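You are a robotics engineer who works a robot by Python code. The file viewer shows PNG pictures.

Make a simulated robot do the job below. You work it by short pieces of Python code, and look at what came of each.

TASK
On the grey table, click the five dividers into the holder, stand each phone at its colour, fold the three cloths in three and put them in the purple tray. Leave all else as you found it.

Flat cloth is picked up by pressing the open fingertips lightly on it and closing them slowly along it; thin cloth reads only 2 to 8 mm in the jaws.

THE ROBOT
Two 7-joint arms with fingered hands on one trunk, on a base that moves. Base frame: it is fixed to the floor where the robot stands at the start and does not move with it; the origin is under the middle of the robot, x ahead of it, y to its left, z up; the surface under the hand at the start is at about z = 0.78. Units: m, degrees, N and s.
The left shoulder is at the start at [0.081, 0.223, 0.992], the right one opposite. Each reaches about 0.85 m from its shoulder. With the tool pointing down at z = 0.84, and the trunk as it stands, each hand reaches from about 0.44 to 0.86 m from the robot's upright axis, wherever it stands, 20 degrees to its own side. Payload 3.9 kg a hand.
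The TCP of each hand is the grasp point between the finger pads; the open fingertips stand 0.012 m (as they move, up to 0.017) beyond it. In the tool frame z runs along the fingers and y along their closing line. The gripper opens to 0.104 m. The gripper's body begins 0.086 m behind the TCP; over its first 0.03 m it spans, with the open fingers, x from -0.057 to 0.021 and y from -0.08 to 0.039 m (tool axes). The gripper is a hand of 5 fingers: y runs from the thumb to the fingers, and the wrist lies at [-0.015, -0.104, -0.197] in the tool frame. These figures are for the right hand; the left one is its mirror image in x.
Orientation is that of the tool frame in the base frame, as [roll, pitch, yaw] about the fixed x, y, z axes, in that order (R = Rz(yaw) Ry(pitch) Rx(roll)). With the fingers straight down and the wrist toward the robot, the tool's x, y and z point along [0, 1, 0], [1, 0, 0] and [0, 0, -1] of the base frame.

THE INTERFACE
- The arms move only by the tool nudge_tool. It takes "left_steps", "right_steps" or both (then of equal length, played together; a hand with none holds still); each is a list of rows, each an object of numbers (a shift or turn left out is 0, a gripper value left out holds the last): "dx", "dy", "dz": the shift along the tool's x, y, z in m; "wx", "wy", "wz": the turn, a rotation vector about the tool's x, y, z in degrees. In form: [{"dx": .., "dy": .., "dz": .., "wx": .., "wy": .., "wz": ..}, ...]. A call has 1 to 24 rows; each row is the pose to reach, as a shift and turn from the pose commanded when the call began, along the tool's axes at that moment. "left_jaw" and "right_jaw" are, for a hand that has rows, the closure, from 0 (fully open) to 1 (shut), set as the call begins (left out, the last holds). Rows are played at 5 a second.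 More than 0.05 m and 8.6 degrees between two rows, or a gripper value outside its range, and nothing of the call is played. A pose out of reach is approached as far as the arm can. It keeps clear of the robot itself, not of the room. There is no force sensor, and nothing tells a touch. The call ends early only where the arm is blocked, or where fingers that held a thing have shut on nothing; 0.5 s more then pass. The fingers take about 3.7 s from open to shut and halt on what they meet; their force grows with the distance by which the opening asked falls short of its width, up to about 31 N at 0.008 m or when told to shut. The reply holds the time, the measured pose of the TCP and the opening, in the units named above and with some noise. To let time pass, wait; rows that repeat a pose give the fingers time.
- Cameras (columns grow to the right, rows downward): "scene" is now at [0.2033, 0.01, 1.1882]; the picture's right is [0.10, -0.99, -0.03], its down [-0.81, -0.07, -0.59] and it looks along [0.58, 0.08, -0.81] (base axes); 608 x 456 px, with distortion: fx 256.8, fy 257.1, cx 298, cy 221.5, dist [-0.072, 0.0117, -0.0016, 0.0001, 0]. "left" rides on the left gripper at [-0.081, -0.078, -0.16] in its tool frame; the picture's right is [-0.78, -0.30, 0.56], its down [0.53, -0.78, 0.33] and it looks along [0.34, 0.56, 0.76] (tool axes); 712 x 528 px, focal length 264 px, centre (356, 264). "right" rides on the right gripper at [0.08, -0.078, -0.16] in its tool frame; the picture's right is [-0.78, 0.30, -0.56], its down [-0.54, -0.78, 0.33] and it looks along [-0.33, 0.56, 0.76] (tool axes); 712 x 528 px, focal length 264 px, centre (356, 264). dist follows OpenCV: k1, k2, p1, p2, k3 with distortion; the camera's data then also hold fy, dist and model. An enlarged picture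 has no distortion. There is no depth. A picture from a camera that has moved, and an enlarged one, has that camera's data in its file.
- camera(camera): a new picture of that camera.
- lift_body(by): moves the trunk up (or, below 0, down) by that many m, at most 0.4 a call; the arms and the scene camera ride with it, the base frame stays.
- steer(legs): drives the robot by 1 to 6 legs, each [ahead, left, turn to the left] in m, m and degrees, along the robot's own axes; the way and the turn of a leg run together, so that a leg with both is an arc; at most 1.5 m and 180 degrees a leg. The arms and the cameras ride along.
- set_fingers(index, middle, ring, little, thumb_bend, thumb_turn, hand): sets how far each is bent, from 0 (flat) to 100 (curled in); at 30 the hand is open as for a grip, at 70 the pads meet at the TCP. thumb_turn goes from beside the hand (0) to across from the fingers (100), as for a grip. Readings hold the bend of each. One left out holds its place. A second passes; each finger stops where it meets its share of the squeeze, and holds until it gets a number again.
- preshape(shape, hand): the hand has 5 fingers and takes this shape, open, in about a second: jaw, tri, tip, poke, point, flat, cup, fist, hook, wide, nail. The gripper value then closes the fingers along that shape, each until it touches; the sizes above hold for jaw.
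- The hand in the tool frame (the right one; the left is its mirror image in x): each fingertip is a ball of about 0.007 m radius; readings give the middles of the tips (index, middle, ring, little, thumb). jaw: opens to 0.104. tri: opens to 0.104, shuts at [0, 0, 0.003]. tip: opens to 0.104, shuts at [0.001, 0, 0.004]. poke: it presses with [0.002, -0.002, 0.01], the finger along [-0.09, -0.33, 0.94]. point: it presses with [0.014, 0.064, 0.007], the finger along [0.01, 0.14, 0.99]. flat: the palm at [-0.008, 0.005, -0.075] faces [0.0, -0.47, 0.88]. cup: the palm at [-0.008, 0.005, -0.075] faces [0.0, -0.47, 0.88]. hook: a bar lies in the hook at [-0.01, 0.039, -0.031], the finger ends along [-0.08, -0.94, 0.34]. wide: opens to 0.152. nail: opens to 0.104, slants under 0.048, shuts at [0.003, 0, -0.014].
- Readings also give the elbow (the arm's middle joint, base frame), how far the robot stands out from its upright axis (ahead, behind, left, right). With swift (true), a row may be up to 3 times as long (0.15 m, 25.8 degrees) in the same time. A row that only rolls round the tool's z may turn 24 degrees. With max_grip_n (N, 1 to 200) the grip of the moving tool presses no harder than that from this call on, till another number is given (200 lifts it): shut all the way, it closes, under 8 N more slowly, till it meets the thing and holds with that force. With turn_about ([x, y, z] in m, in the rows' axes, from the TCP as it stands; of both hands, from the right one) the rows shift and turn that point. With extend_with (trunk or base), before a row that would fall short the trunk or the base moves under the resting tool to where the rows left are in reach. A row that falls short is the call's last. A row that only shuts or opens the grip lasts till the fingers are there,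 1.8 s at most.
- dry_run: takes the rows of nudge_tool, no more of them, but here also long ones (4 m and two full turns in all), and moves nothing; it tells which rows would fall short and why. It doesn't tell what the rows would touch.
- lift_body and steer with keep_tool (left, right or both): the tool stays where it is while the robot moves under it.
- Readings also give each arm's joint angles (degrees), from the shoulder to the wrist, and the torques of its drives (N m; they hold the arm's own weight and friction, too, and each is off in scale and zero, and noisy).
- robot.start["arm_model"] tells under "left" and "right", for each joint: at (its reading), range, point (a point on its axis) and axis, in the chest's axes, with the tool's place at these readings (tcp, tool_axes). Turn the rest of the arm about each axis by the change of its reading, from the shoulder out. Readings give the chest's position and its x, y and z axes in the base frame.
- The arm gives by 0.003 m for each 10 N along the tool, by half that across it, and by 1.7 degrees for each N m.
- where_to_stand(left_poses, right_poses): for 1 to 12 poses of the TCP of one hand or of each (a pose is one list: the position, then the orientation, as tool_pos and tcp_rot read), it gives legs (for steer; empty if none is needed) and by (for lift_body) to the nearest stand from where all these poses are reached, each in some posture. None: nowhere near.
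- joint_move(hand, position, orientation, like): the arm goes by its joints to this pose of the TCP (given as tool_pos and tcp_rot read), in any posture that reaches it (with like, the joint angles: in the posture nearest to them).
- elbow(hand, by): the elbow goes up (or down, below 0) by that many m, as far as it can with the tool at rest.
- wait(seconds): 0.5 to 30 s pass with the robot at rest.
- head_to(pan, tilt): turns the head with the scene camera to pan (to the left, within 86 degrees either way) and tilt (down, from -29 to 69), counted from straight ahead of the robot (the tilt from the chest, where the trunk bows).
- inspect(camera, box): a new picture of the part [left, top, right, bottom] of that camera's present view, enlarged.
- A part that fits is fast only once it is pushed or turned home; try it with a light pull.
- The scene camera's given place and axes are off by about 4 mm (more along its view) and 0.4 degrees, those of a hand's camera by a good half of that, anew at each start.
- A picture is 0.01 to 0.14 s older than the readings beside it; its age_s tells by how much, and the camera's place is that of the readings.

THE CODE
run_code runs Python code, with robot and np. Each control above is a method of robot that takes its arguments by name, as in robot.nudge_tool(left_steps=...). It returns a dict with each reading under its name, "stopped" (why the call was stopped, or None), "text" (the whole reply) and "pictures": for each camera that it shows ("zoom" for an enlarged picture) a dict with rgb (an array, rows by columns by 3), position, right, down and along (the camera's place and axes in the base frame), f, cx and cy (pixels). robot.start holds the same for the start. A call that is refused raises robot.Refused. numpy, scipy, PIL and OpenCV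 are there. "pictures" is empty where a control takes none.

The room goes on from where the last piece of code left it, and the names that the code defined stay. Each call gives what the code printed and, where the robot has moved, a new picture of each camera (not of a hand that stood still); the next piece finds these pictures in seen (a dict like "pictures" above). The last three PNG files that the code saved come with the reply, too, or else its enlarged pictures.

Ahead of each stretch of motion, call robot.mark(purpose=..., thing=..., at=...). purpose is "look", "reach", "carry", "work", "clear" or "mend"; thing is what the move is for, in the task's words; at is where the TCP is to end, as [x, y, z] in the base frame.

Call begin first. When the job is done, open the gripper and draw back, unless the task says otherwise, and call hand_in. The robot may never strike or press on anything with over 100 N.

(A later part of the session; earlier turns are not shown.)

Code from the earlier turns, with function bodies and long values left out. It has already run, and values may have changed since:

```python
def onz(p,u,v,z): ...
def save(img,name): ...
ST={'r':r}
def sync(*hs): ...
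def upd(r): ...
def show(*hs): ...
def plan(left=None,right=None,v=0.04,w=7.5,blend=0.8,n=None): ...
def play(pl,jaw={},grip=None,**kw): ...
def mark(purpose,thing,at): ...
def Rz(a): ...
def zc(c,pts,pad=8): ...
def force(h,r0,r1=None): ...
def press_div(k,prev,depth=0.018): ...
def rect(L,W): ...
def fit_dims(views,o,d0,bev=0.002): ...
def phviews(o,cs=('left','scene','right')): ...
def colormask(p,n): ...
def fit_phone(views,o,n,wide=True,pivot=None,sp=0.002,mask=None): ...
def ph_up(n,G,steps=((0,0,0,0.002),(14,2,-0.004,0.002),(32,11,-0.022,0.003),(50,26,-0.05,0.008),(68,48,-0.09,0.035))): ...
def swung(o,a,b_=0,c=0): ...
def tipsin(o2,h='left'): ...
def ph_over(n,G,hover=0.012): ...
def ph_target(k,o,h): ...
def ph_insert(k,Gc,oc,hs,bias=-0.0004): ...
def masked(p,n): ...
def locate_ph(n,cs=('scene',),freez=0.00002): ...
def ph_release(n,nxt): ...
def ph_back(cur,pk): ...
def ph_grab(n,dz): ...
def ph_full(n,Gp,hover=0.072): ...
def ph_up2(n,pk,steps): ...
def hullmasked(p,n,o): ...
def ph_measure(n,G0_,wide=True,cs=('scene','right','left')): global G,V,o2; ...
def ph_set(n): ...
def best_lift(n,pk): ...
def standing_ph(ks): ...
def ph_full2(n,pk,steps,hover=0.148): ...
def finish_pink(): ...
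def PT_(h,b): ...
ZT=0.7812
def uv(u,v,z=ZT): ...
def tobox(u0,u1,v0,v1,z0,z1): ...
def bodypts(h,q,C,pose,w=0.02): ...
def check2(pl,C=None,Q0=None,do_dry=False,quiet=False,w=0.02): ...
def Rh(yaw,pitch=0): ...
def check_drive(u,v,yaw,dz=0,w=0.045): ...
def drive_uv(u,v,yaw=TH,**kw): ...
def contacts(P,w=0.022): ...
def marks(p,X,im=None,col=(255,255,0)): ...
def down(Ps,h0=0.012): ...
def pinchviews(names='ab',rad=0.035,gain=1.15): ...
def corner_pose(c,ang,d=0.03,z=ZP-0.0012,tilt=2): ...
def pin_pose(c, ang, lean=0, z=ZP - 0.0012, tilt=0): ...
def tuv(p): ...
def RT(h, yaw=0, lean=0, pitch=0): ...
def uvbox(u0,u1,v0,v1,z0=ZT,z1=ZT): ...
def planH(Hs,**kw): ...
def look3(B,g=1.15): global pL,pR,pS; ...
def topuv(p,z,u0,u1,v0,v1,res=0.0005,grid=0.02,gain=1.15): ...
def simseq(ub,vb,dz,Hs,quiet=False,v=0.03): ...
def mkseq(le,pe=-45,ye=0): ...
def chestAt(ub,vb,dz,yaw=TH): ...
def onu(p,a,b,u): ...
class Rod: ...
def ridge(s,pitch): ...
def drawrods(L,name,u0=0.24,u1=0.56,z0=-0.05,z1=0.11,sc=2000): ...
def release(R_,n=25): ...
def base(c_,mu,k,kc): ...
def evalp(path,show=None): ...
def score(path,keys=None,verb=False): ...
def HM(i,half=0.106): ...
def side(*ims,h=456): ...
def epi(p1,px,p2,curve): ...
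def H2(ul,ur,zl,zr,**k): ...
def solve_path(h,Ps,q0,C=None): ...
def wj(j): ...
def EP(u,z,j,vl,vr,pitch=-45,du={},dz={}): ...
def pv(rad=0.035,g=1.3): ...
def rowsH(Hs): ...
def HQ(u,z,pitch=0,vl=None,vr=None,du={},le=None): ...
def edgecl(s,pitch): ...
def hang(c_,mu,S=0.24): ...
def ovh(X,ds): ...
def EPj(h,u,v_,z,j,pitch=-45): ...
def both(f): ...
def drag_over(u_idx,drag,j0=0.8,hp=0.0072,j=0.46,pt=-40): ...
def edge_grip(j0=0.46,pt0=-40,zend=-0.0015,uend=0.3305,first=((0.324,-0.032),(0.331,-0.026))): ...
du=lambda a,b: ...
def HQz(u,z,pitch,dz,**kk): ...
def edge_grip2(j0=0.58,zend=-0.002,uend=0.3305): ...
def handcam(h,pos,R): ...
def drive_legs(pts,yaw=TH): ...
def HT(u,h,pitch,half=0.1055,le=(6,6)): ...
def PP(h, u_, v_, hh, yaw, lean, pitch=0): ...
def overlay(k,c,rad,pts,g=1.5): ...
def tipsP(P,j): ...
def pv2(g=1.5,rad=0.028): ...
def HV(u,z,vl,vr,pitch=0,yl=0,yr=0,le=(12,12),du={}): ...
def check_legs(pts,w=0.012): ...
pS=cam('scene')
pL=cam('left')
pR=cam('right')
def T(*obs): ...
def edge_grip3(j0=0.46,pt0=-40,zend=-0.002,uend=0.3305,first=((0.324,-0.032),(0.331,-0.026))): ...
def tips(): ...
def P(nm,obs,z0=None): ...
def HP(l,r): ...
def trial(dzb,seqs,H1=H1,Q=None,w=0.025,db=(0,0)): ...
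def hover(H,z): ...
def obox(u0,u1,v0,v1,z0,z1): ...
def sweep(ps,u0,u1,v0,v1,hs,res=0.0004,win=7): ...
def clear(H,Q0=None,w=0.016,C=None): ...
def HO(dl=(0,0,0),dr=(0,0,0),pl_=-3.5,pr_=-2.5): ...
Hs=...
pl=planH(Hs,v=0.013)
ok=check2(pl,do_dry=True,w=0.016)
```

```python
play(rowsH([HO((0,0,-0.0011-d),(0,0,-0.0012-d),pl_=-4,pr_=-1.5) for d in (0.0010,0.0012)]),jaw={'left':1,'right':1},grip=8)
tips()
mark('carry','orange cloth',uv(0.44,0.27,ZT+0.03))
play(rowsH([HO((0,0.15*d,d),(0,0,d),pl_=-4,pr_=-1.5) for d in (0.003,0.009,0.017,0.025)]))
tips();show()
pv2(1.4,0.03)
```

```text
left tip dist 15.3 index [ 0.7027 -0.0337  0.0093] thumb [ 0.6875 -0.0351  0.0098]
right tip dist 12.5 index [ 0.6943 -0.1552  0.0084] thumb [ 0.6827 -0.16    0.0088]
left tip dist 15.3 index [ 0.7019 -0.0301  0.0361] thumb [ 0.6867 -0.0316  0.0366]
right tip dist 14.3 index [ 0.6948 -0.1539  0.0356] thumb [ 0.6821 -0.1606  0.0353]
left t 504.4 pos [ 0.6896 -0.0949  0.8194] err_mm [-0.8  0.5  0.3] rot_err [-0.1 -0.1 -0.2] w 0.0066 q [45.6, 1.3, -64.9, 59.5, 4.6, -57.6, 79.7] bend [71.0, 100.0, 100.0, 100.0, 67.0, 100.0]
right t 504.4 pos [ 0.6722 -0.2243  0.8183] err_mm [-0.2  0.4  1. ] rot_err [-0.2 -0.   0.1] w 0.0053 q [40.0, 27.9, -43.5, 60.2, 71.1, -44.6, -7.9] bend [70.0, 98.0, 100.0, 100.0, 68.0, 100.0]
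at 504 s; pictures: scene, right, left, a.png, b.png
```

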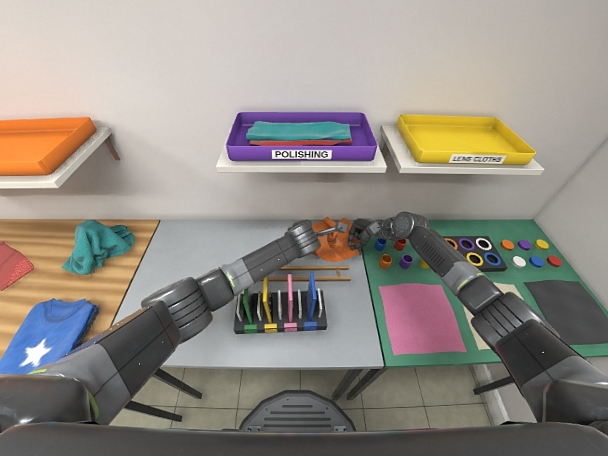

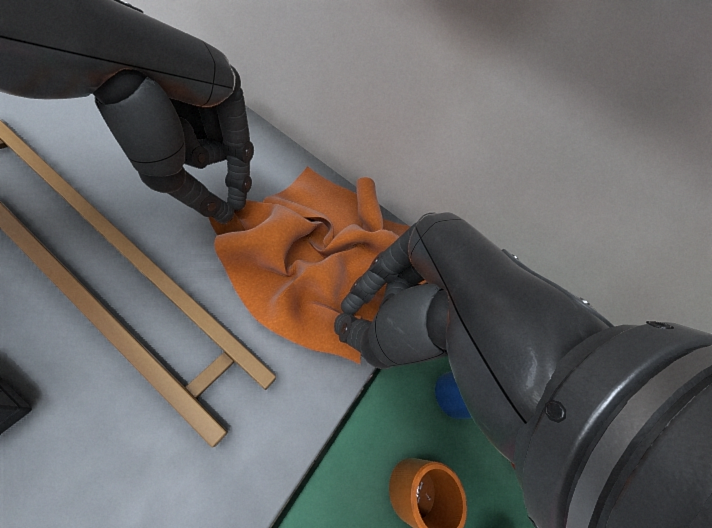

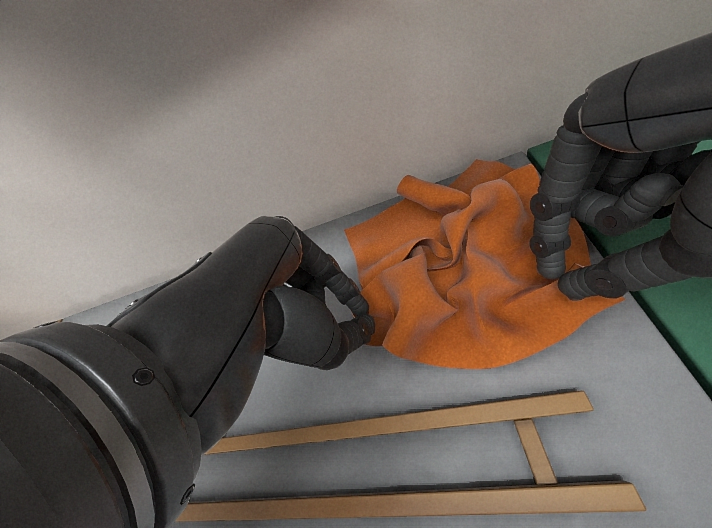

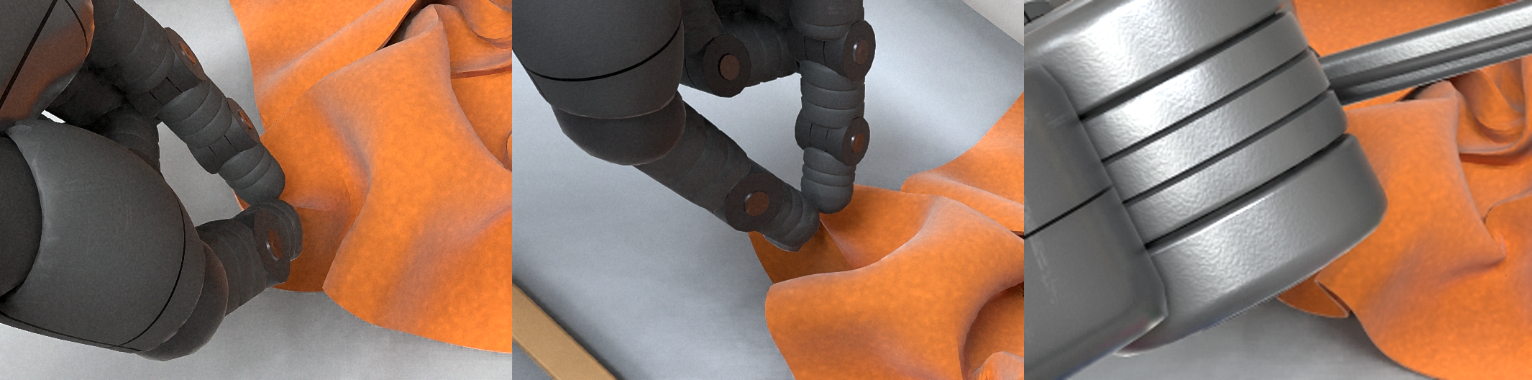

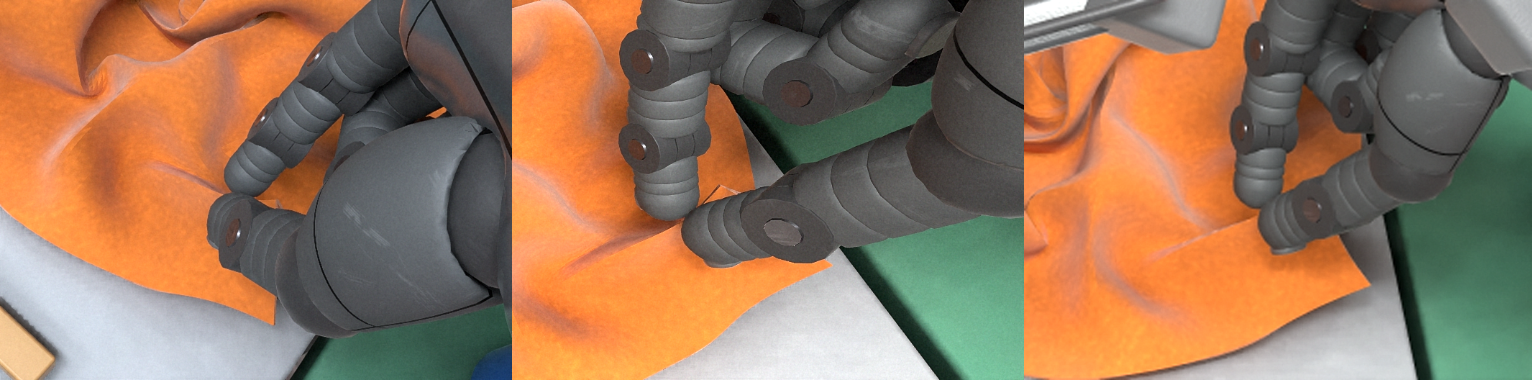

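```python
def HZ(u,z,pitch,vl,vr,le=(10,10),yaw=(0,0)): return {'left':(uv(u,vl,z),RT('left',yaw[0],le[0],pitch)),'right':(uv(u,vr,z),RT('right',yaw[1],le[1],pitch))}
W1={'left':PP('left',0.697,0.008,0.095,-6,12,-5),'right':PP('right',0.692,-0.156,0.095,11,16,-5)}
W2=HZ(0.69,0.955,-16,0.05,-0.152,le=(10,11),yaw=(0,3))
W3=HZ(0.655,1.005,-25,0.057,-0.151);W4=HZ(0.608,1.05,-24,0.058,-0.151);W5=HZ(0.592,1.11,-23,0.058,-0.151);W6=HZ(0.592,1.18,-22,0.058,-0.151)
print(check2(planH([W1,W2,W3,W4,W5,W6],v=0.025),w=0))
pl=planH([W1,W2],v=0.022)
ok=check2(pl,do_dry=True,w=0);print(ok)
if ok:
    play(pl);show();tips()
    look3(uvbox(0.66,0.80,-0.18,0.08,ZT,0.97),1.2)
```

```text
left 19 ok True margin 18 q [ 75  30 -65 125  30 -95  78] elbow [0.45 0.35 1.21] {'phones': 35, 'shelf': 17}
right 19 ok True margin 13 q [ 53  44 -35 130  36 -89  56] elbow [ 0.29 -0.45  1.14] {'shelf': 19, 'shelf2': 34, 'cups': 22}
 hands apart 28
True
left 9 ok True margin 25 q [ 49  22 -63  93  10 -64  68] elbow [0.4  0.31 1.08] {'phones': 35}
right 9 ok True margin 46 q [ 35  35 -40  98  23 -54  42] elbow [ 0.26 -0.41  1.05] {'cups': 21}
 hands apart 28
dry 9 rows: every row is in reach
left fingertips at the last pose, as now bent (base frame): [[0.698, -0.019, 0.954], [0.676, 0.005, 1.009], [0.675, 0.022, 1.011], [0.674, 0.035, 1.014], [0.683, -0.016, 0.951]]
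right fingertips at the last pose, as now bent (base frame): [[0.679, -0.215, 0.955], [0.654, -0.234, 1.006], [0.649, -0.252, 1.009], [0.647, -0.264, 1.012], [0.665, -0.216, 0.951]]
True
left t 506.9 pos [ 0.6914 -0.0151  0.955 ] err_mm [-0.2  1.3 -0. ] rot_err [-0.2  0.3 -0.1] w 0.0066 q [49.3, 22.9, -63.4, 93.8, 10.6, -64.5, 68.4] bend [71.0, 100.0, 100.0, 100.0, 67.0, 100.0]
right t 506.9 pos [ 0.6723 -0.2169  0.9556] err_mm [0.  0.5 0.6] rot_err [-0.  -0.1 -0. ] w 0.0051 q [33.7, 33.8, -38.4, 98.5, 22.6, -54.8, 41.1] bend [70.0, 98.0, 99.0, 100.0, 68.0, 100.0]
left tip dist 15.3 index [0.6959 0.0483 0.1728] thumb [0.6809 0.0499 0.1703]
right tip dist 13.1 index [ 0.6957 -0.1482  0.1739] thumb [ 0.6834 -0.1512  0.1704]
at 507 s; pictures: scene, right, left, a.png, b.png, c.png
```

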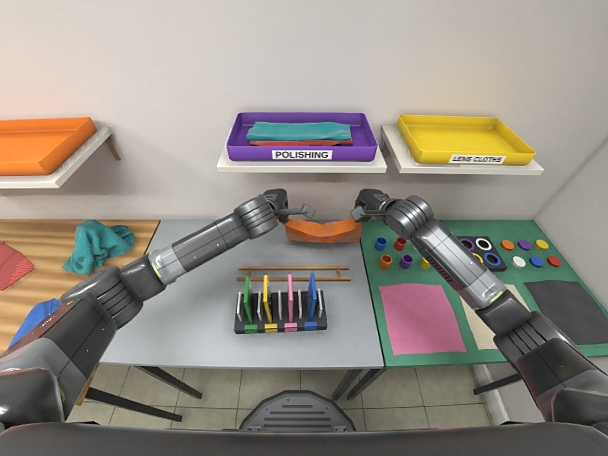

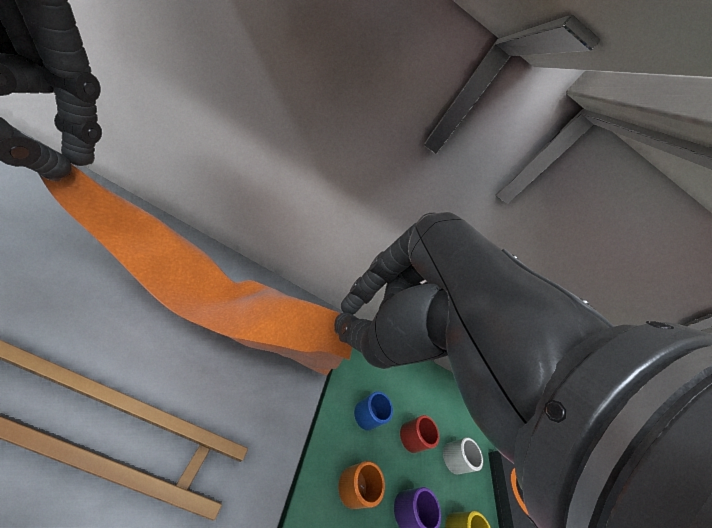

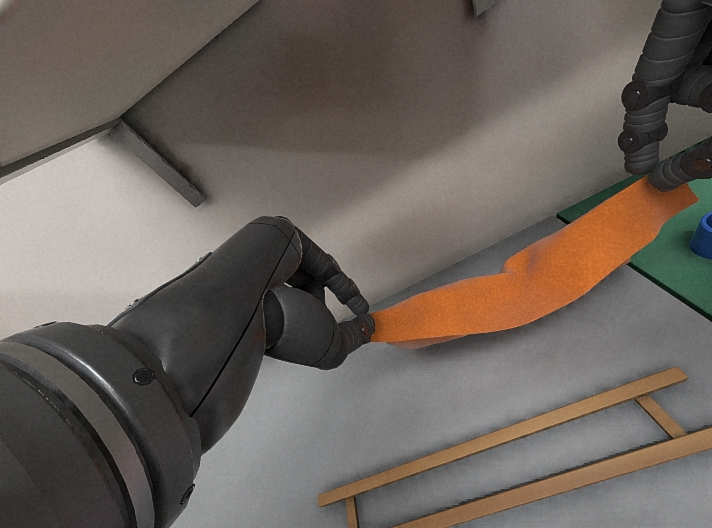

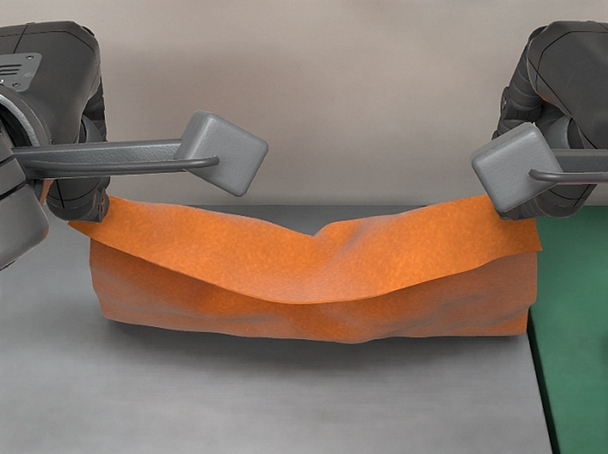

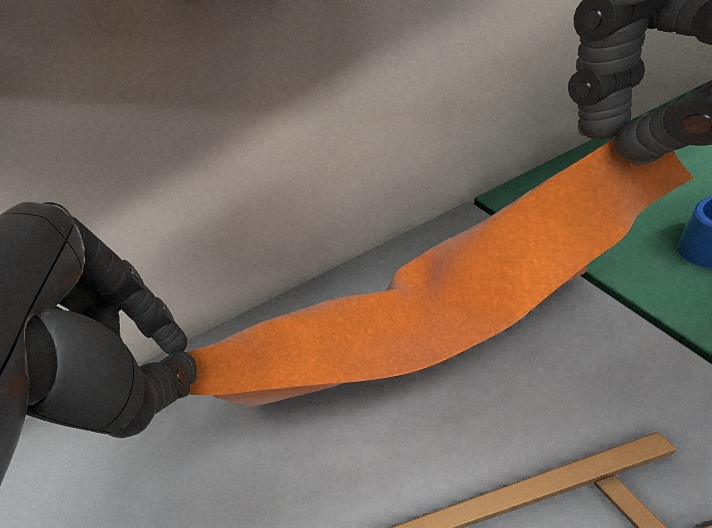

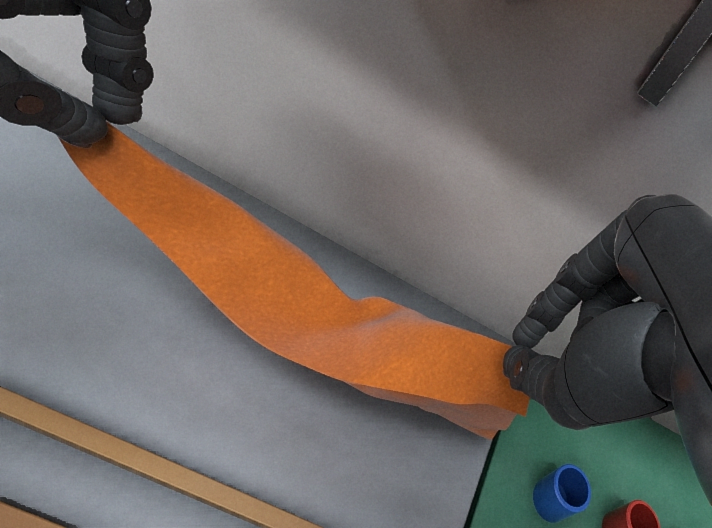

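```python
W3=HZ(0.657,1.005,-25,0.059,-0.152);W4=HZ(0.608,1.05,-24,0.062,-0.152);W5=HZ(0.594,1.11,-23,0.062,-0.152);W6=HZ(0.594,1.185,-22,0.062,-0.152)
pl=planH([W3,W4,W5,W6],v=0.025)
ok=check2(pl,do_dry=True,w=0);print(ok)
if ok:
    play(pl);show();tips()
    look3(uvbox(0.55,0.64,-0.18,0.09,0.95,1.2),1.2)
```

```text
left 13 ok True margin 18 q [ 76  31 -65 124  31 -94  78] elbow [0.45 0.35 1.21] {'shelf': 17}
right 13 ok True margin 13 q [ 53  42 -33 129  36 -90  54] elbow [ 0.29 -0.45  1.13] {'shelf': 17, 'shelf2': 32}
 hands apart 49
dry 13 rows: every row is in reach
left fingertips at the last pose, as now bent (base frame): [[0.603, 0.003, 1.185], [0.576, 0.027, 1.237], [0.574, 0.044, 1.239], [0.574, 0.057, 1.241], [0.589, 0.005, 1.18]]
right fingertips at the last pose, as now bent (base frame): [[0.583, -0.205, 1.186], [0.552, -0.222, 1.233], [0.546, -0.24, 1.236], [0.544, -0.253, 1.24], [0.57, -0.206, 1.181]]
True
left t 510.4 pos [0.5969 0.0051 1.185 ] err_mm [-0.3  0.3  0. ] rot_err [-0.1  0.1 -0. ] w 0.0066 q [64.4, 24.1, -51.0, 124.9, 23.9, -101.2, 66.3] bend [71.0, 100.0, 100.0, 100.0, 67.0, 100.0]
right t 510.4 pos [ 0.5762 -0.2077  1.1856] err_mm [-0.5  0.5  0.6] rot_err [-0.2 -0.2 -0.1] w 0.0051 q [49.3, 37.6, -27.4, 130.1, 33.2, -94.1, 49.5] bend [70.0, 98.0, 99.0, 100.0, 68.0, 100.0]
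left tip dist 15.3 index [0.5999 0.0594 0.4035] thumb [0.5853 0.061  0.3994]
right tip dist 13.1 index [ 0.5994 -0.1486  0.4044] thumb [ 0.5873 -0.1509  0.3998]
at 511 s; pictures: scene, right, left, a.png, b.png, c.png
```

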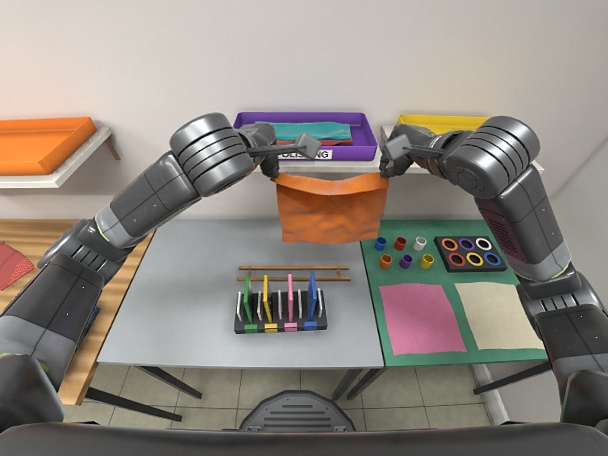

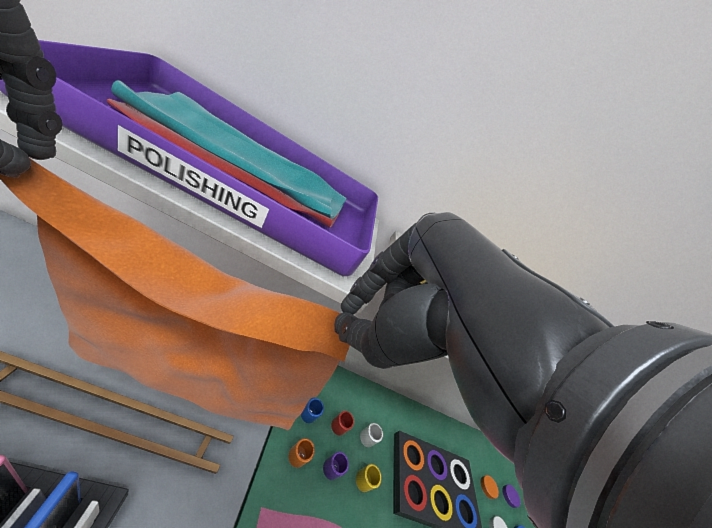

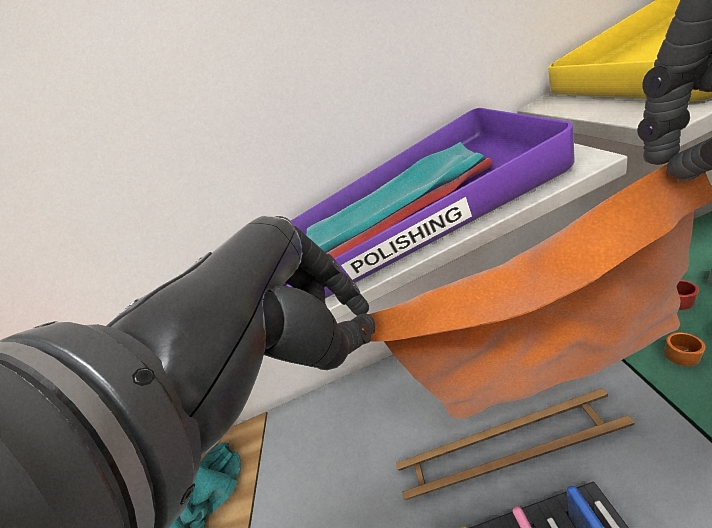

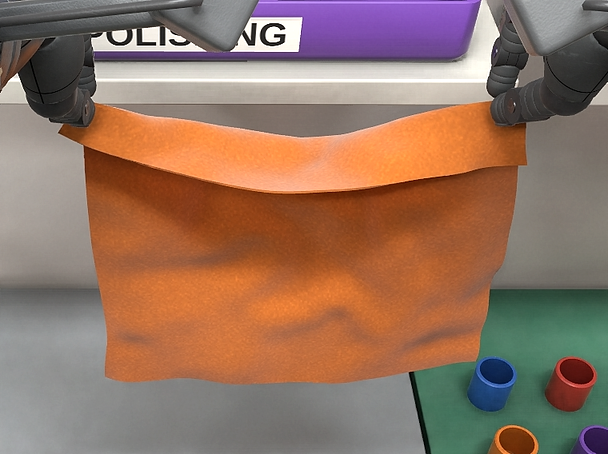

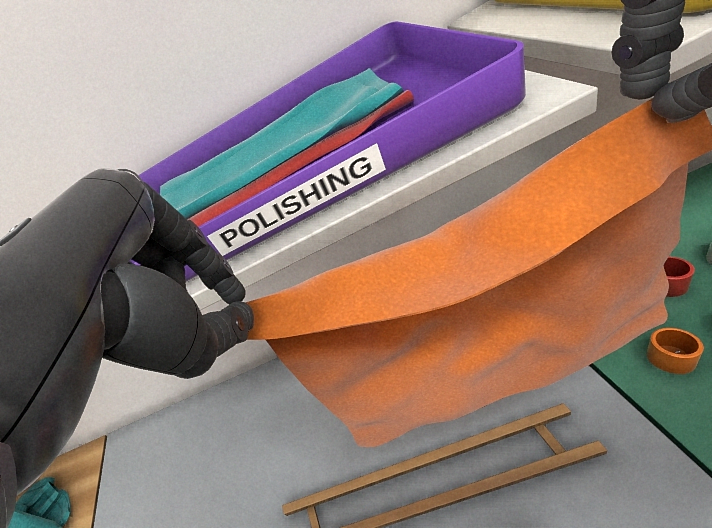

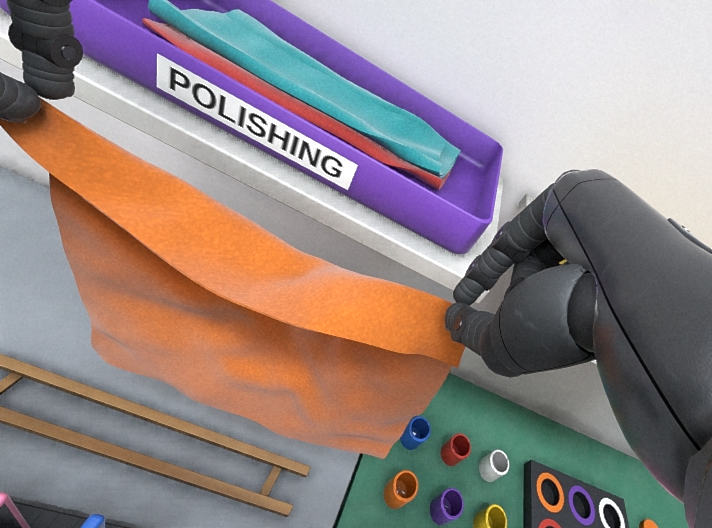

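```python
a=P('botL',[(pS,106,376),(pL,357,446)]);b=P('botR',[(pS,478,361),(pR,388,457)])
P('lipL',[(pS,58,132),(pL,247,340)]);P('lipR',[(pS,526,165),(pR,459,366)])
legs=[(-0.06,0.385),(-0.172,0.39)]
ok=check_legs(legs) and min(a[2],b[2])>0.955;print(ok)
if ok:
    mark('carry','orange cloth',uv(0.315,0.27,ZT+0.24))
    drive_legs(legs)
    show();tips()
```

```text
botL [0.5992 0.0597 0.1733] [0.0011, 0.0011]
botR [ 0.6008 -0.1893  0.1854] [0.001, 0.001]
lipL [0.5896 0.0707 0.3807] [0.0042, 0.0042]
lipR [ 0.5852 -0.1684  0.3657] [0.0003, 0.0003]
{'shelf': 50, 'shelf2': 57, 'trayF': 64, 'trayR': 65}
False
at 511 s; pictures: none, as the robot has not moved
```

```python
legs=[(0.04,0.375),(-0.172,0.39)]
ok=check_legs(legs);print(ok)
if ok:
    mark('carry','orange cloth',uv(0.315,0.27,ZT+0.24))
    drive_legs(legs)
    show();tips()
```

```text
{'shelf': 50, 'shelf2': 57, 'trayF': 64, 'trayR': 65}
True
base [-0.1681  0.3852] -5.4 None
left t 515.0 pos [0.3453 0.4015 1.1858] err_mm [0. 0. 0.] rot_err [0. 0. 0.] w 0.0066 q [64.3, 24.2, -51.0, 125.2, 23.9, -101.2, 66.3] bend [71.0, 100.0, 100.0, 100.0, 67.0, 100.0]
right t 515.0 pos [0.3268 0.1884 1.1867] err_mm [0. 0. 0.] rot_err [0. 0. 0.] w 0.0051 q [49.3, 37.6, -27.4, 130.4, 33.1, -94.2, 49.6] bend [70.0, 98.0, 99.0, 100.0, 68.0, 100.0]
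left tip dist 15.3 index [0.3115 0.4299 0.4043] thumb [0.2969 0.4314 0.4002]
right tip dist 13.1 index [0.3131 0.2218 0.4055] thumb [0.3011 0.2194 0.4009]
at 515 s; pictures: scene, right, left
```

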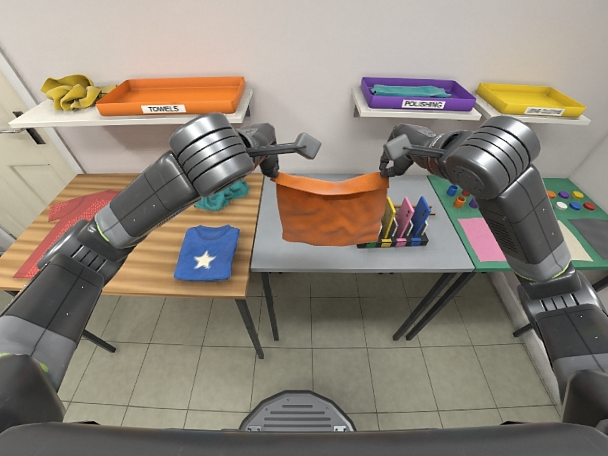

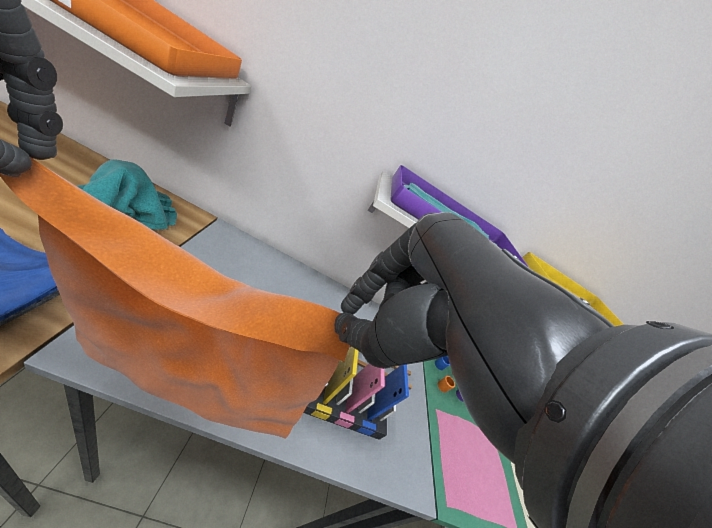

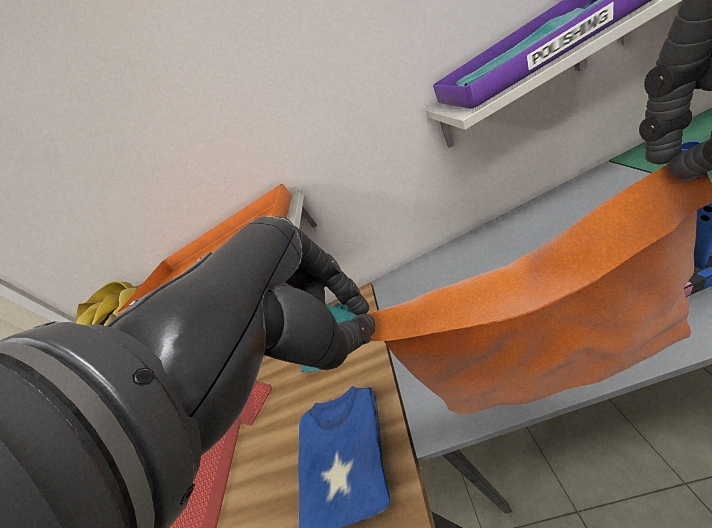

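```python
r=upd(robot.lift_body(by=-0.13));sync();print(r['stopped']);show()
LE={'left':10,'right':12};VL,VR=0.496,0.283
d2=du(0.010,0)
Hs=[HQ(0.308,0.235,-16,vl=0.485,vr=0.272),HQ(0.311,0.15,-6),HQ(0.385,0.08,0,du=du(0.005,0)),HQ(0.46,0.052,0,du=d2),HQ(0.510,0.045,0,du=d2)]
pl=planH(Hs,v=0.025)
ok=check2(pl,do_dry=True,w=0);print(ok)
if ok:
    play(pl)
    show();tips()
    look3(uvbox(0.31,0.54,0.24,0.52,ZT-0.03,ZT+0.05),1.15)
```

```text
None
left t 519.6 pos [0.3456 0.4014 1.0565] err_mm [0. 0. 0.] rot_err [0. 0. 0.] w 0.0066 q [55.3, 10.9, -36.5, 128.8, 10.7, -110.7, 48.5] bend [71.0, 100.0, 100.0, 100.0, 67.0, 100.0]
right t 519.6 pos [0.3275 0.1878 1.0574] err_mm [0. 0. 0.] rot_err [0. 0. 0.] w 0.0051 q [49.7, 32.5, -21.2, 134.0, 31.2, -100.8, 45.3] bend [70.0, 98.0, 99.0, 100.0, 68.0, 100.0]
left 18 ok True margin 6 q [ 65  15 -51  56  38 -60  34] elbow [0.21 0.66 1.  ] {'sweater': 31}
right 18 ok True margin 11 q [ 64  17 -52  60  40 -60  38] elbow [0.15 0.07 0.99] {'holder': 29}
 hands apart 55
dry 18 rows: every row is in reach
left fingertips at the last pose, as now bent (base frame): [[0.572, 0.441, 0.822], [0.566, 0.463, 0.881], [0.566, 0.48, 0.885], [0.566, 0.493, 0.887], [0.558, 0.444, 0.823]]
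right fingertips at the last pose, as now bent (base frame): [[0.543, 0.234, 0.822], [0.531, 0.214, 0.877], [0.527, 0.196, 0.88], [0.525, 0.183, 0.884], [0.528, 0.234, 0.823]]
True
STOPPED: stopped in row 18 (right hand): the held thing left the tool; the commanded pose is now the measured one
t: 523.8
left_tool_pos: [0.5664, 0.4444, 0.8244]
left_tcp_rot: [-180.0, 10.1, 84.6]
left_gripper_width: 0.0066
left_shape: tip
left_bend: [71.0, 100.0, 100.0, 100.0, 67.0, 100.0]
left_fingertips: [[-0.0024, 0.0057, 0.0031], [0.0092, -0.0017, -0.0592], [0.0249, -0.0034, -0.0651], [0.037, -0.0044, -0.069], [-0.0011, -0.0094, 0.0012]]
left_joint angles: [58.5, 8.9, -32.8, 57.9, 25.7, -65.9, 26.4]
left_joint torques: [12.23, -0.01, 4.3, 4.07, -0.19, 0.94, 0.18]
left_elbow: [0.196, 0.633, 0.963]
right_tool_pos: [0.536, 0.2328, 0.8245]
right_tcp_rot: [-180.0, -12.0, 84.8]
right_gripper_width: 0.0
ri
left t 523.8 pos [0.5664 0.4444 0.8244] err_mm [0. 0. 0.] rot_err [0. 0. 0.] w 0.0066 q [58.5, 8.9, -32.8, 57.9, 25.7, -65.9, 26.4] bend [71.0, 100.0, 100.0, 100.0, 67.0, 100.0]
right t 523.8 pos [0.536  0.2328 0.8245] err_mm [0. 0. 0.] rot_err [0. 0. 0.] w 0.0 q [57.0, 10.8, -34.5, 62.0, 28.0, -66.2, 29.0] bend [69.0, 94.0, 96.0, 97.0, 70.0, 100.0]
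left tip dist 15.3 index [0.5269 0.4937 0.0406] thumb [0.5118 0.4953 0.0422]
right tip dist 11.4 index [0.516  0.2857 0.0393] thumb [0.5047 0.2843 0.0404]
at 524 s; pictures: scene, right, left, a.png, b.png, c.png
```

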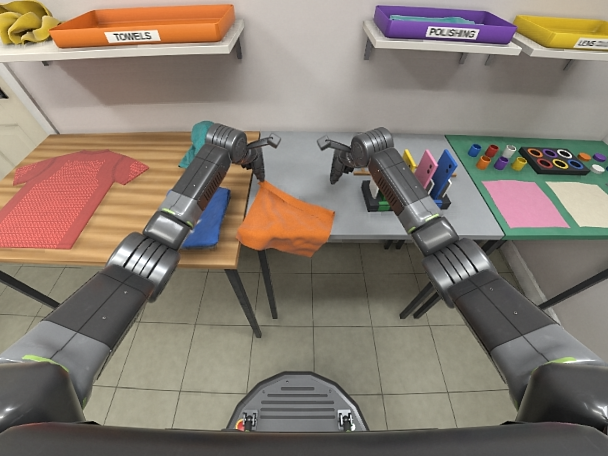

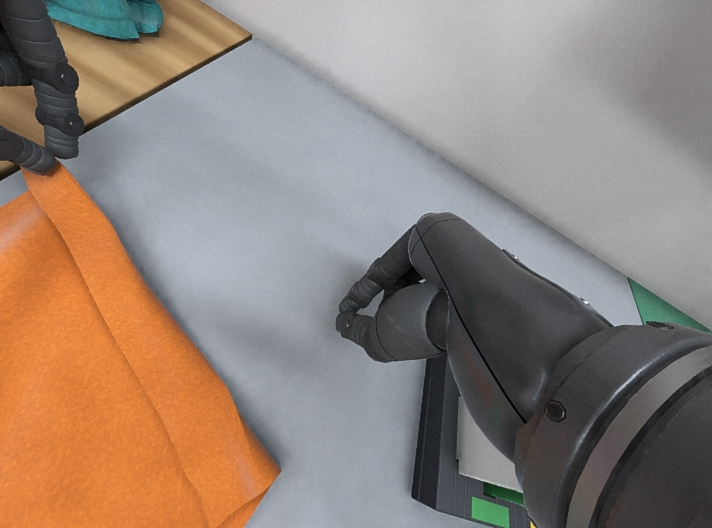

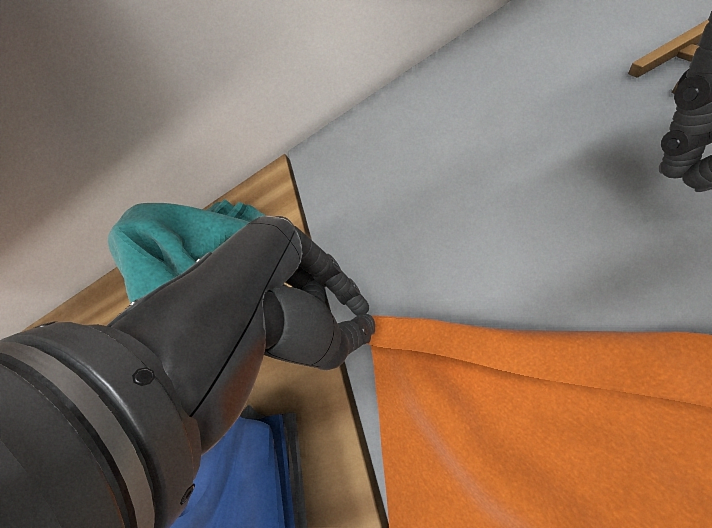

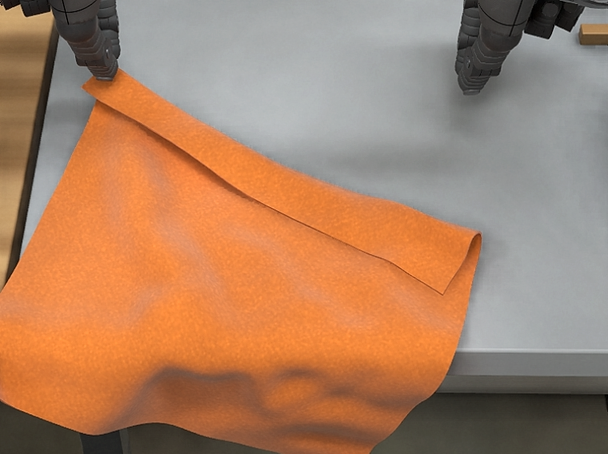

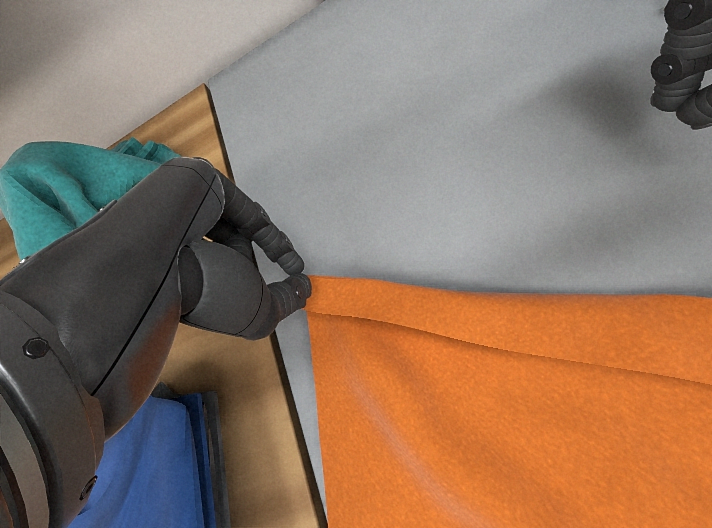

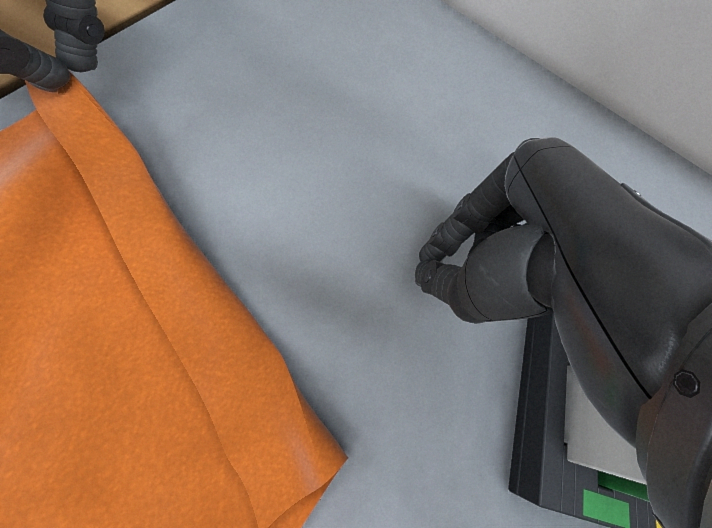

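```python
P('ridgeR',[(pS,478,233),(pR,347,459)]);P('lipR',[(pS,443,294),(pR,259,527)])
for px in ((455,351),(470,290),(410,210),(330,186),(250,197),(380,256),(20,263)):
    print(px,np.round(tuv(onz(pS,*px,ZT+0.003)),4))
p=zc('scene',uvbox(0.28,0.54,0.24,0.58,ZT-0.12,ZT+0.04),2);save(np.clip(p['rgb']*1.15,0,255),'a.png')
save(topuv(p,ZT+0.003,0.30,0.56,0.22,0.59),'b.png')
pv2(1.2,0.025)
save(np.clip(p['rgb']*1.15,0,255),'b.png');save(topuv(p,ZT+0.003,0.30,0.56,0.22,0.59),'c.png')
```

```text
ridgeR [0.4127 0.2842 0.0124] [0.0008, 0.0008]
lipR [0.379  0.3064 0.0006] [0.001, 0.001]
(455, 351) [0.3393 0.302  0.7842]
(470, 290) [0.38   0.291  0.7842]
(410, 210) [0.4378 0.3202 0.7842]
(330, 186) [0.456  0.3653 0.7842]
(250, 197) [0.4471 0.411  0.7842]
(380, 256) [0.4036 0.3385 0.7842]
(20, 263) [0.3971 0.5356 0.7842]
at 525 s; pictures: a.png, b.png, c.png
```

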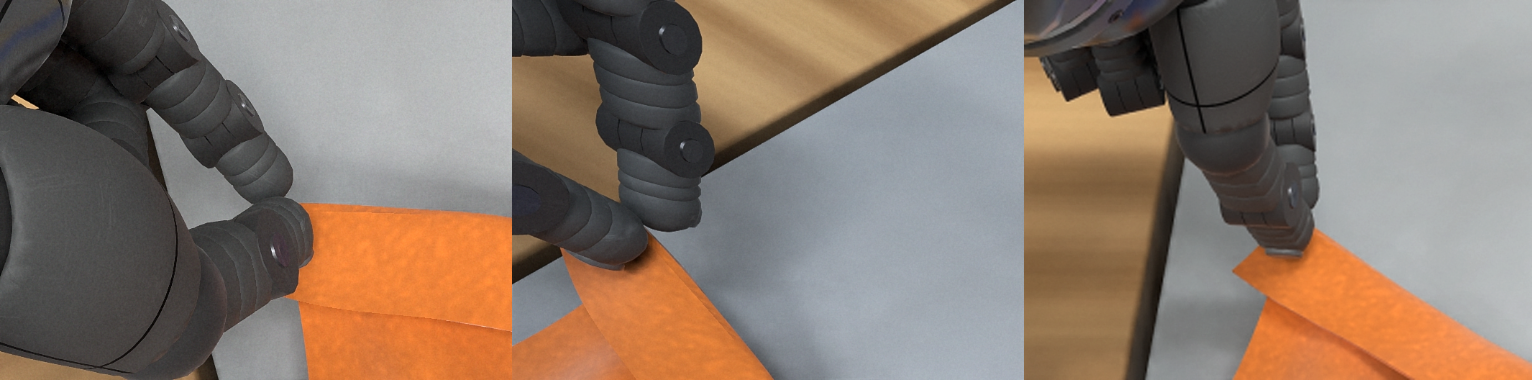

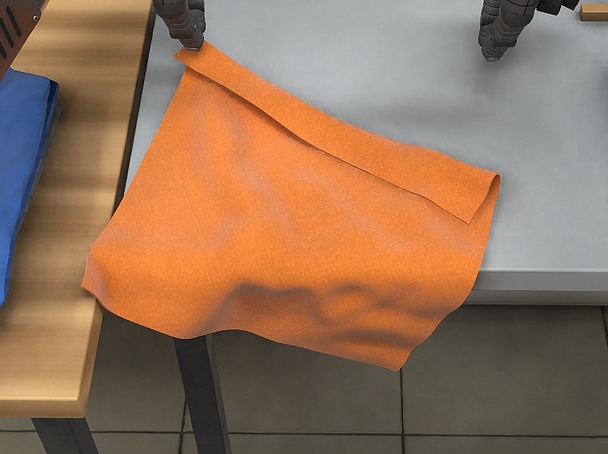

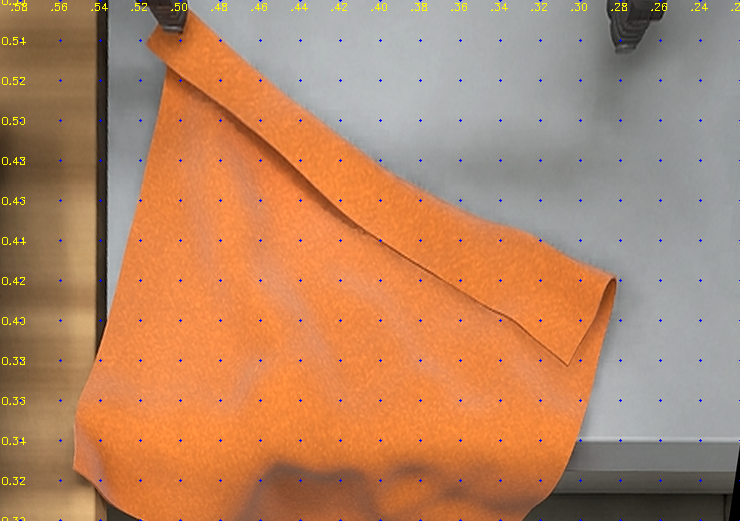

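```python
ti=np.array(ST['r']['right_fingertips'][0]);print(ti,ST['r']['right_fingertips'][4])
def IX(u_,v_,h_,pitch=6,le=12):
    R=RT('right',0,le,pitch);return (uv(u_,v_,ZT+h_)-R@ti,R)
path=[IX(0.44,0.303,0.036),IX(0.411,0.3105,0.024),IX(0.408,0.3115,0.012),IX(0.408,0.3115,0.0073)]
pl=plan(right=path,v=0.018)
pl['right'].append(path[-1])
ok=check2(pl,w=0,do_dry=True);print(ok)
if ok:
    mark('mend','orange cloth',path[-1][0])
    r0=ST['r'];play(pl);show();tips();print(force('right',r0))
    look3(uvbox(0.31,0.54,0.24,0.56,ZT-0.05,ZT+0.05),1.15)
```

```text
[0.0017 0.0048 0.0045] [0.0006, -0.0065, 0.0031]
right 10 ok True margin 34 q [ 44  15 -37  86  25 -79  40] elbow [0.09 0.08 0.9 ] {'holder': 30}
dry 10 rows: every row is in reach
right fingertips at the last pose, as now bent (base frame): [[0.437, 0.27, 0.789], [0.431, 0.248, 0.843], [0.428, 0.231, 0.848], [0.425, 0.22, 0.851], [0.425, 0.269, 0.791]]
True
left t 527.7 pos [0.5659 0.4443 0.8246] err_mm [-0.5 -0.1  0.2] rot_err [ 0.1 -0.1  0.1] w 0.0066 q [58.5, 8.9, -32.8, 58.0, 25.6, -65.8, 26.5] bend [71.0, 100.0, 100.0, 100.0, 67.0, 100.0]
right t 527.7 pos [0.4319 0.2678 0.7935] err_mm [ 0.5 -1.   0.5] rot_err [-0.1 -0.1  0.1] w 0.0 q [43.7, 14.6, -35.9, 86.2, 24.5, -79.3, 39.6] bend [70.0, 100.0, 100.0, 100.0, 70.0, 100.0]
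left tip dist 15.3 index [0.5264 0.4936 0.0408] thumb [0.5113 0.4952 0.0424]
right tip dist 10.7 index [0.4082 0.3112 0.0086] thumb [0.3981 0.3076 0.0095]
[ 0.3  0.1 -5.2]
at 528 s; pictures: scene, right, a.png, b.png, c.png
```

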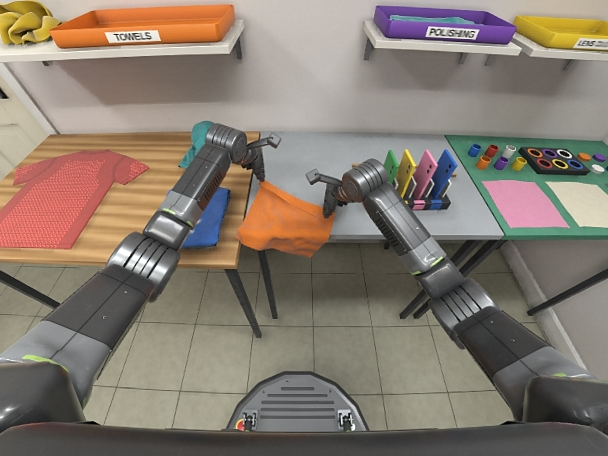

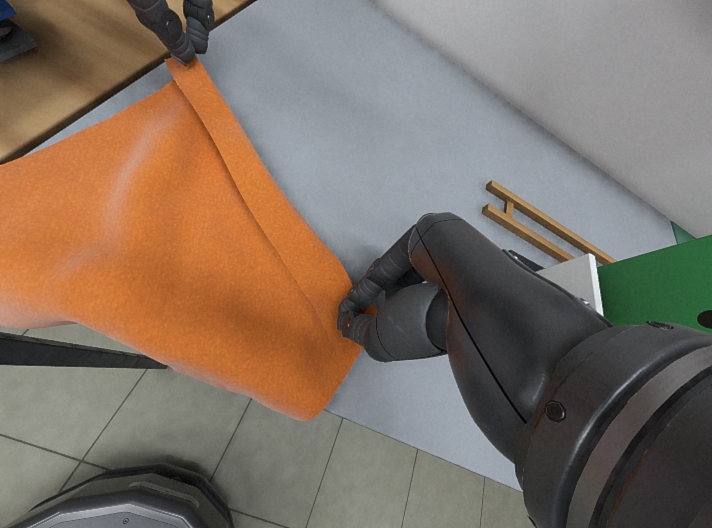

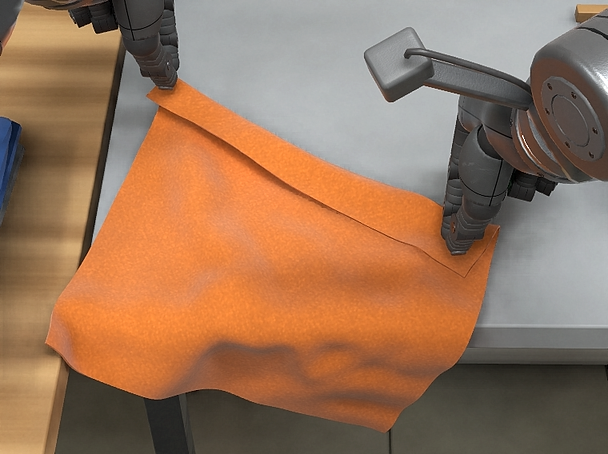

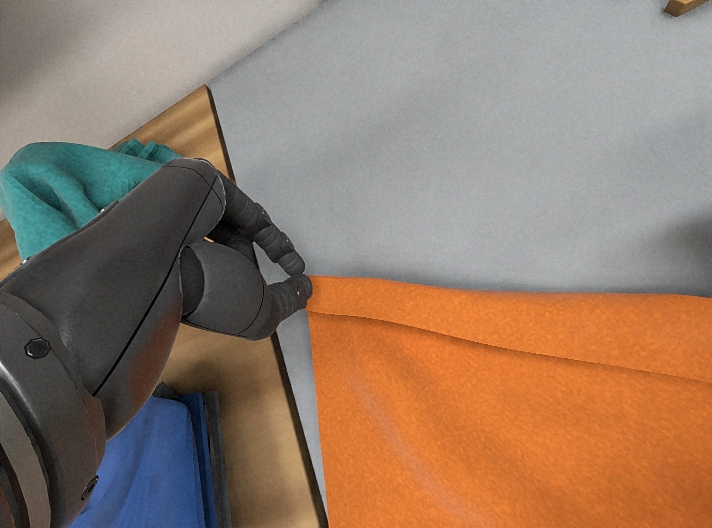

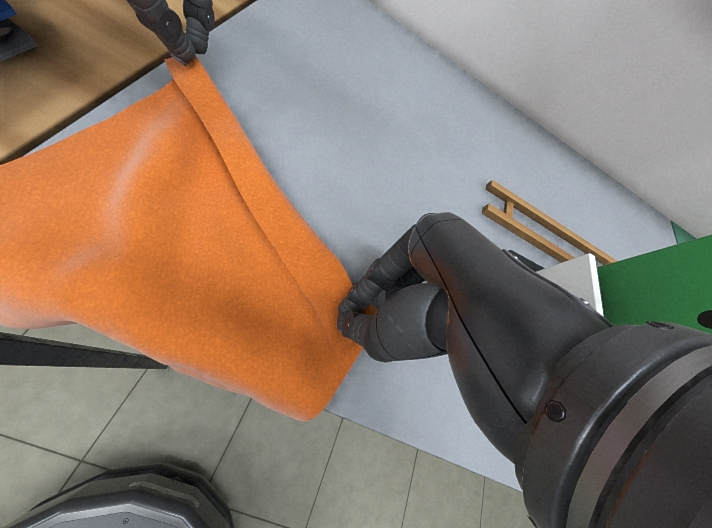

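```python
hh=0.0064
path=[IX(0.408,0.3115,hh),IX(0.412,0.3105,hh),IX(0.421,0.3075,hh),IX(0.432,0.304,hh),IX(0.444,0.300,hh)]
pl={'right':path}
play(pl);show('right');tips()
look3(uvbox(0.31,0.54,0.24,0.56,ZT-0.05,ZT+0.05),1.15)
```

```text
right t 529.1 pos [0.467  0.2531 0.793 ] err_mm [ 0.9 -0.8  0.9] rot_err [-0.1 -0.   0.1] w 0.0 q [48.2, 13.1, -34.9, 76.3, 26.6, -75.3, 35.1] bend [70.0, 100.0, 100.0, 100.0, 70.0, 100.0]
left tip dist 15.3 index [0.5265 0.4936 0.0408] thumb [0.5114 0.4952 0.0424]
right tip dist 9.5 index [0.4432 0.2998 0.0078] thumb [0.4345 0.2964 0.009 ]
at 530 s; pictures: scene, right, a.png, b.png, c.png
```

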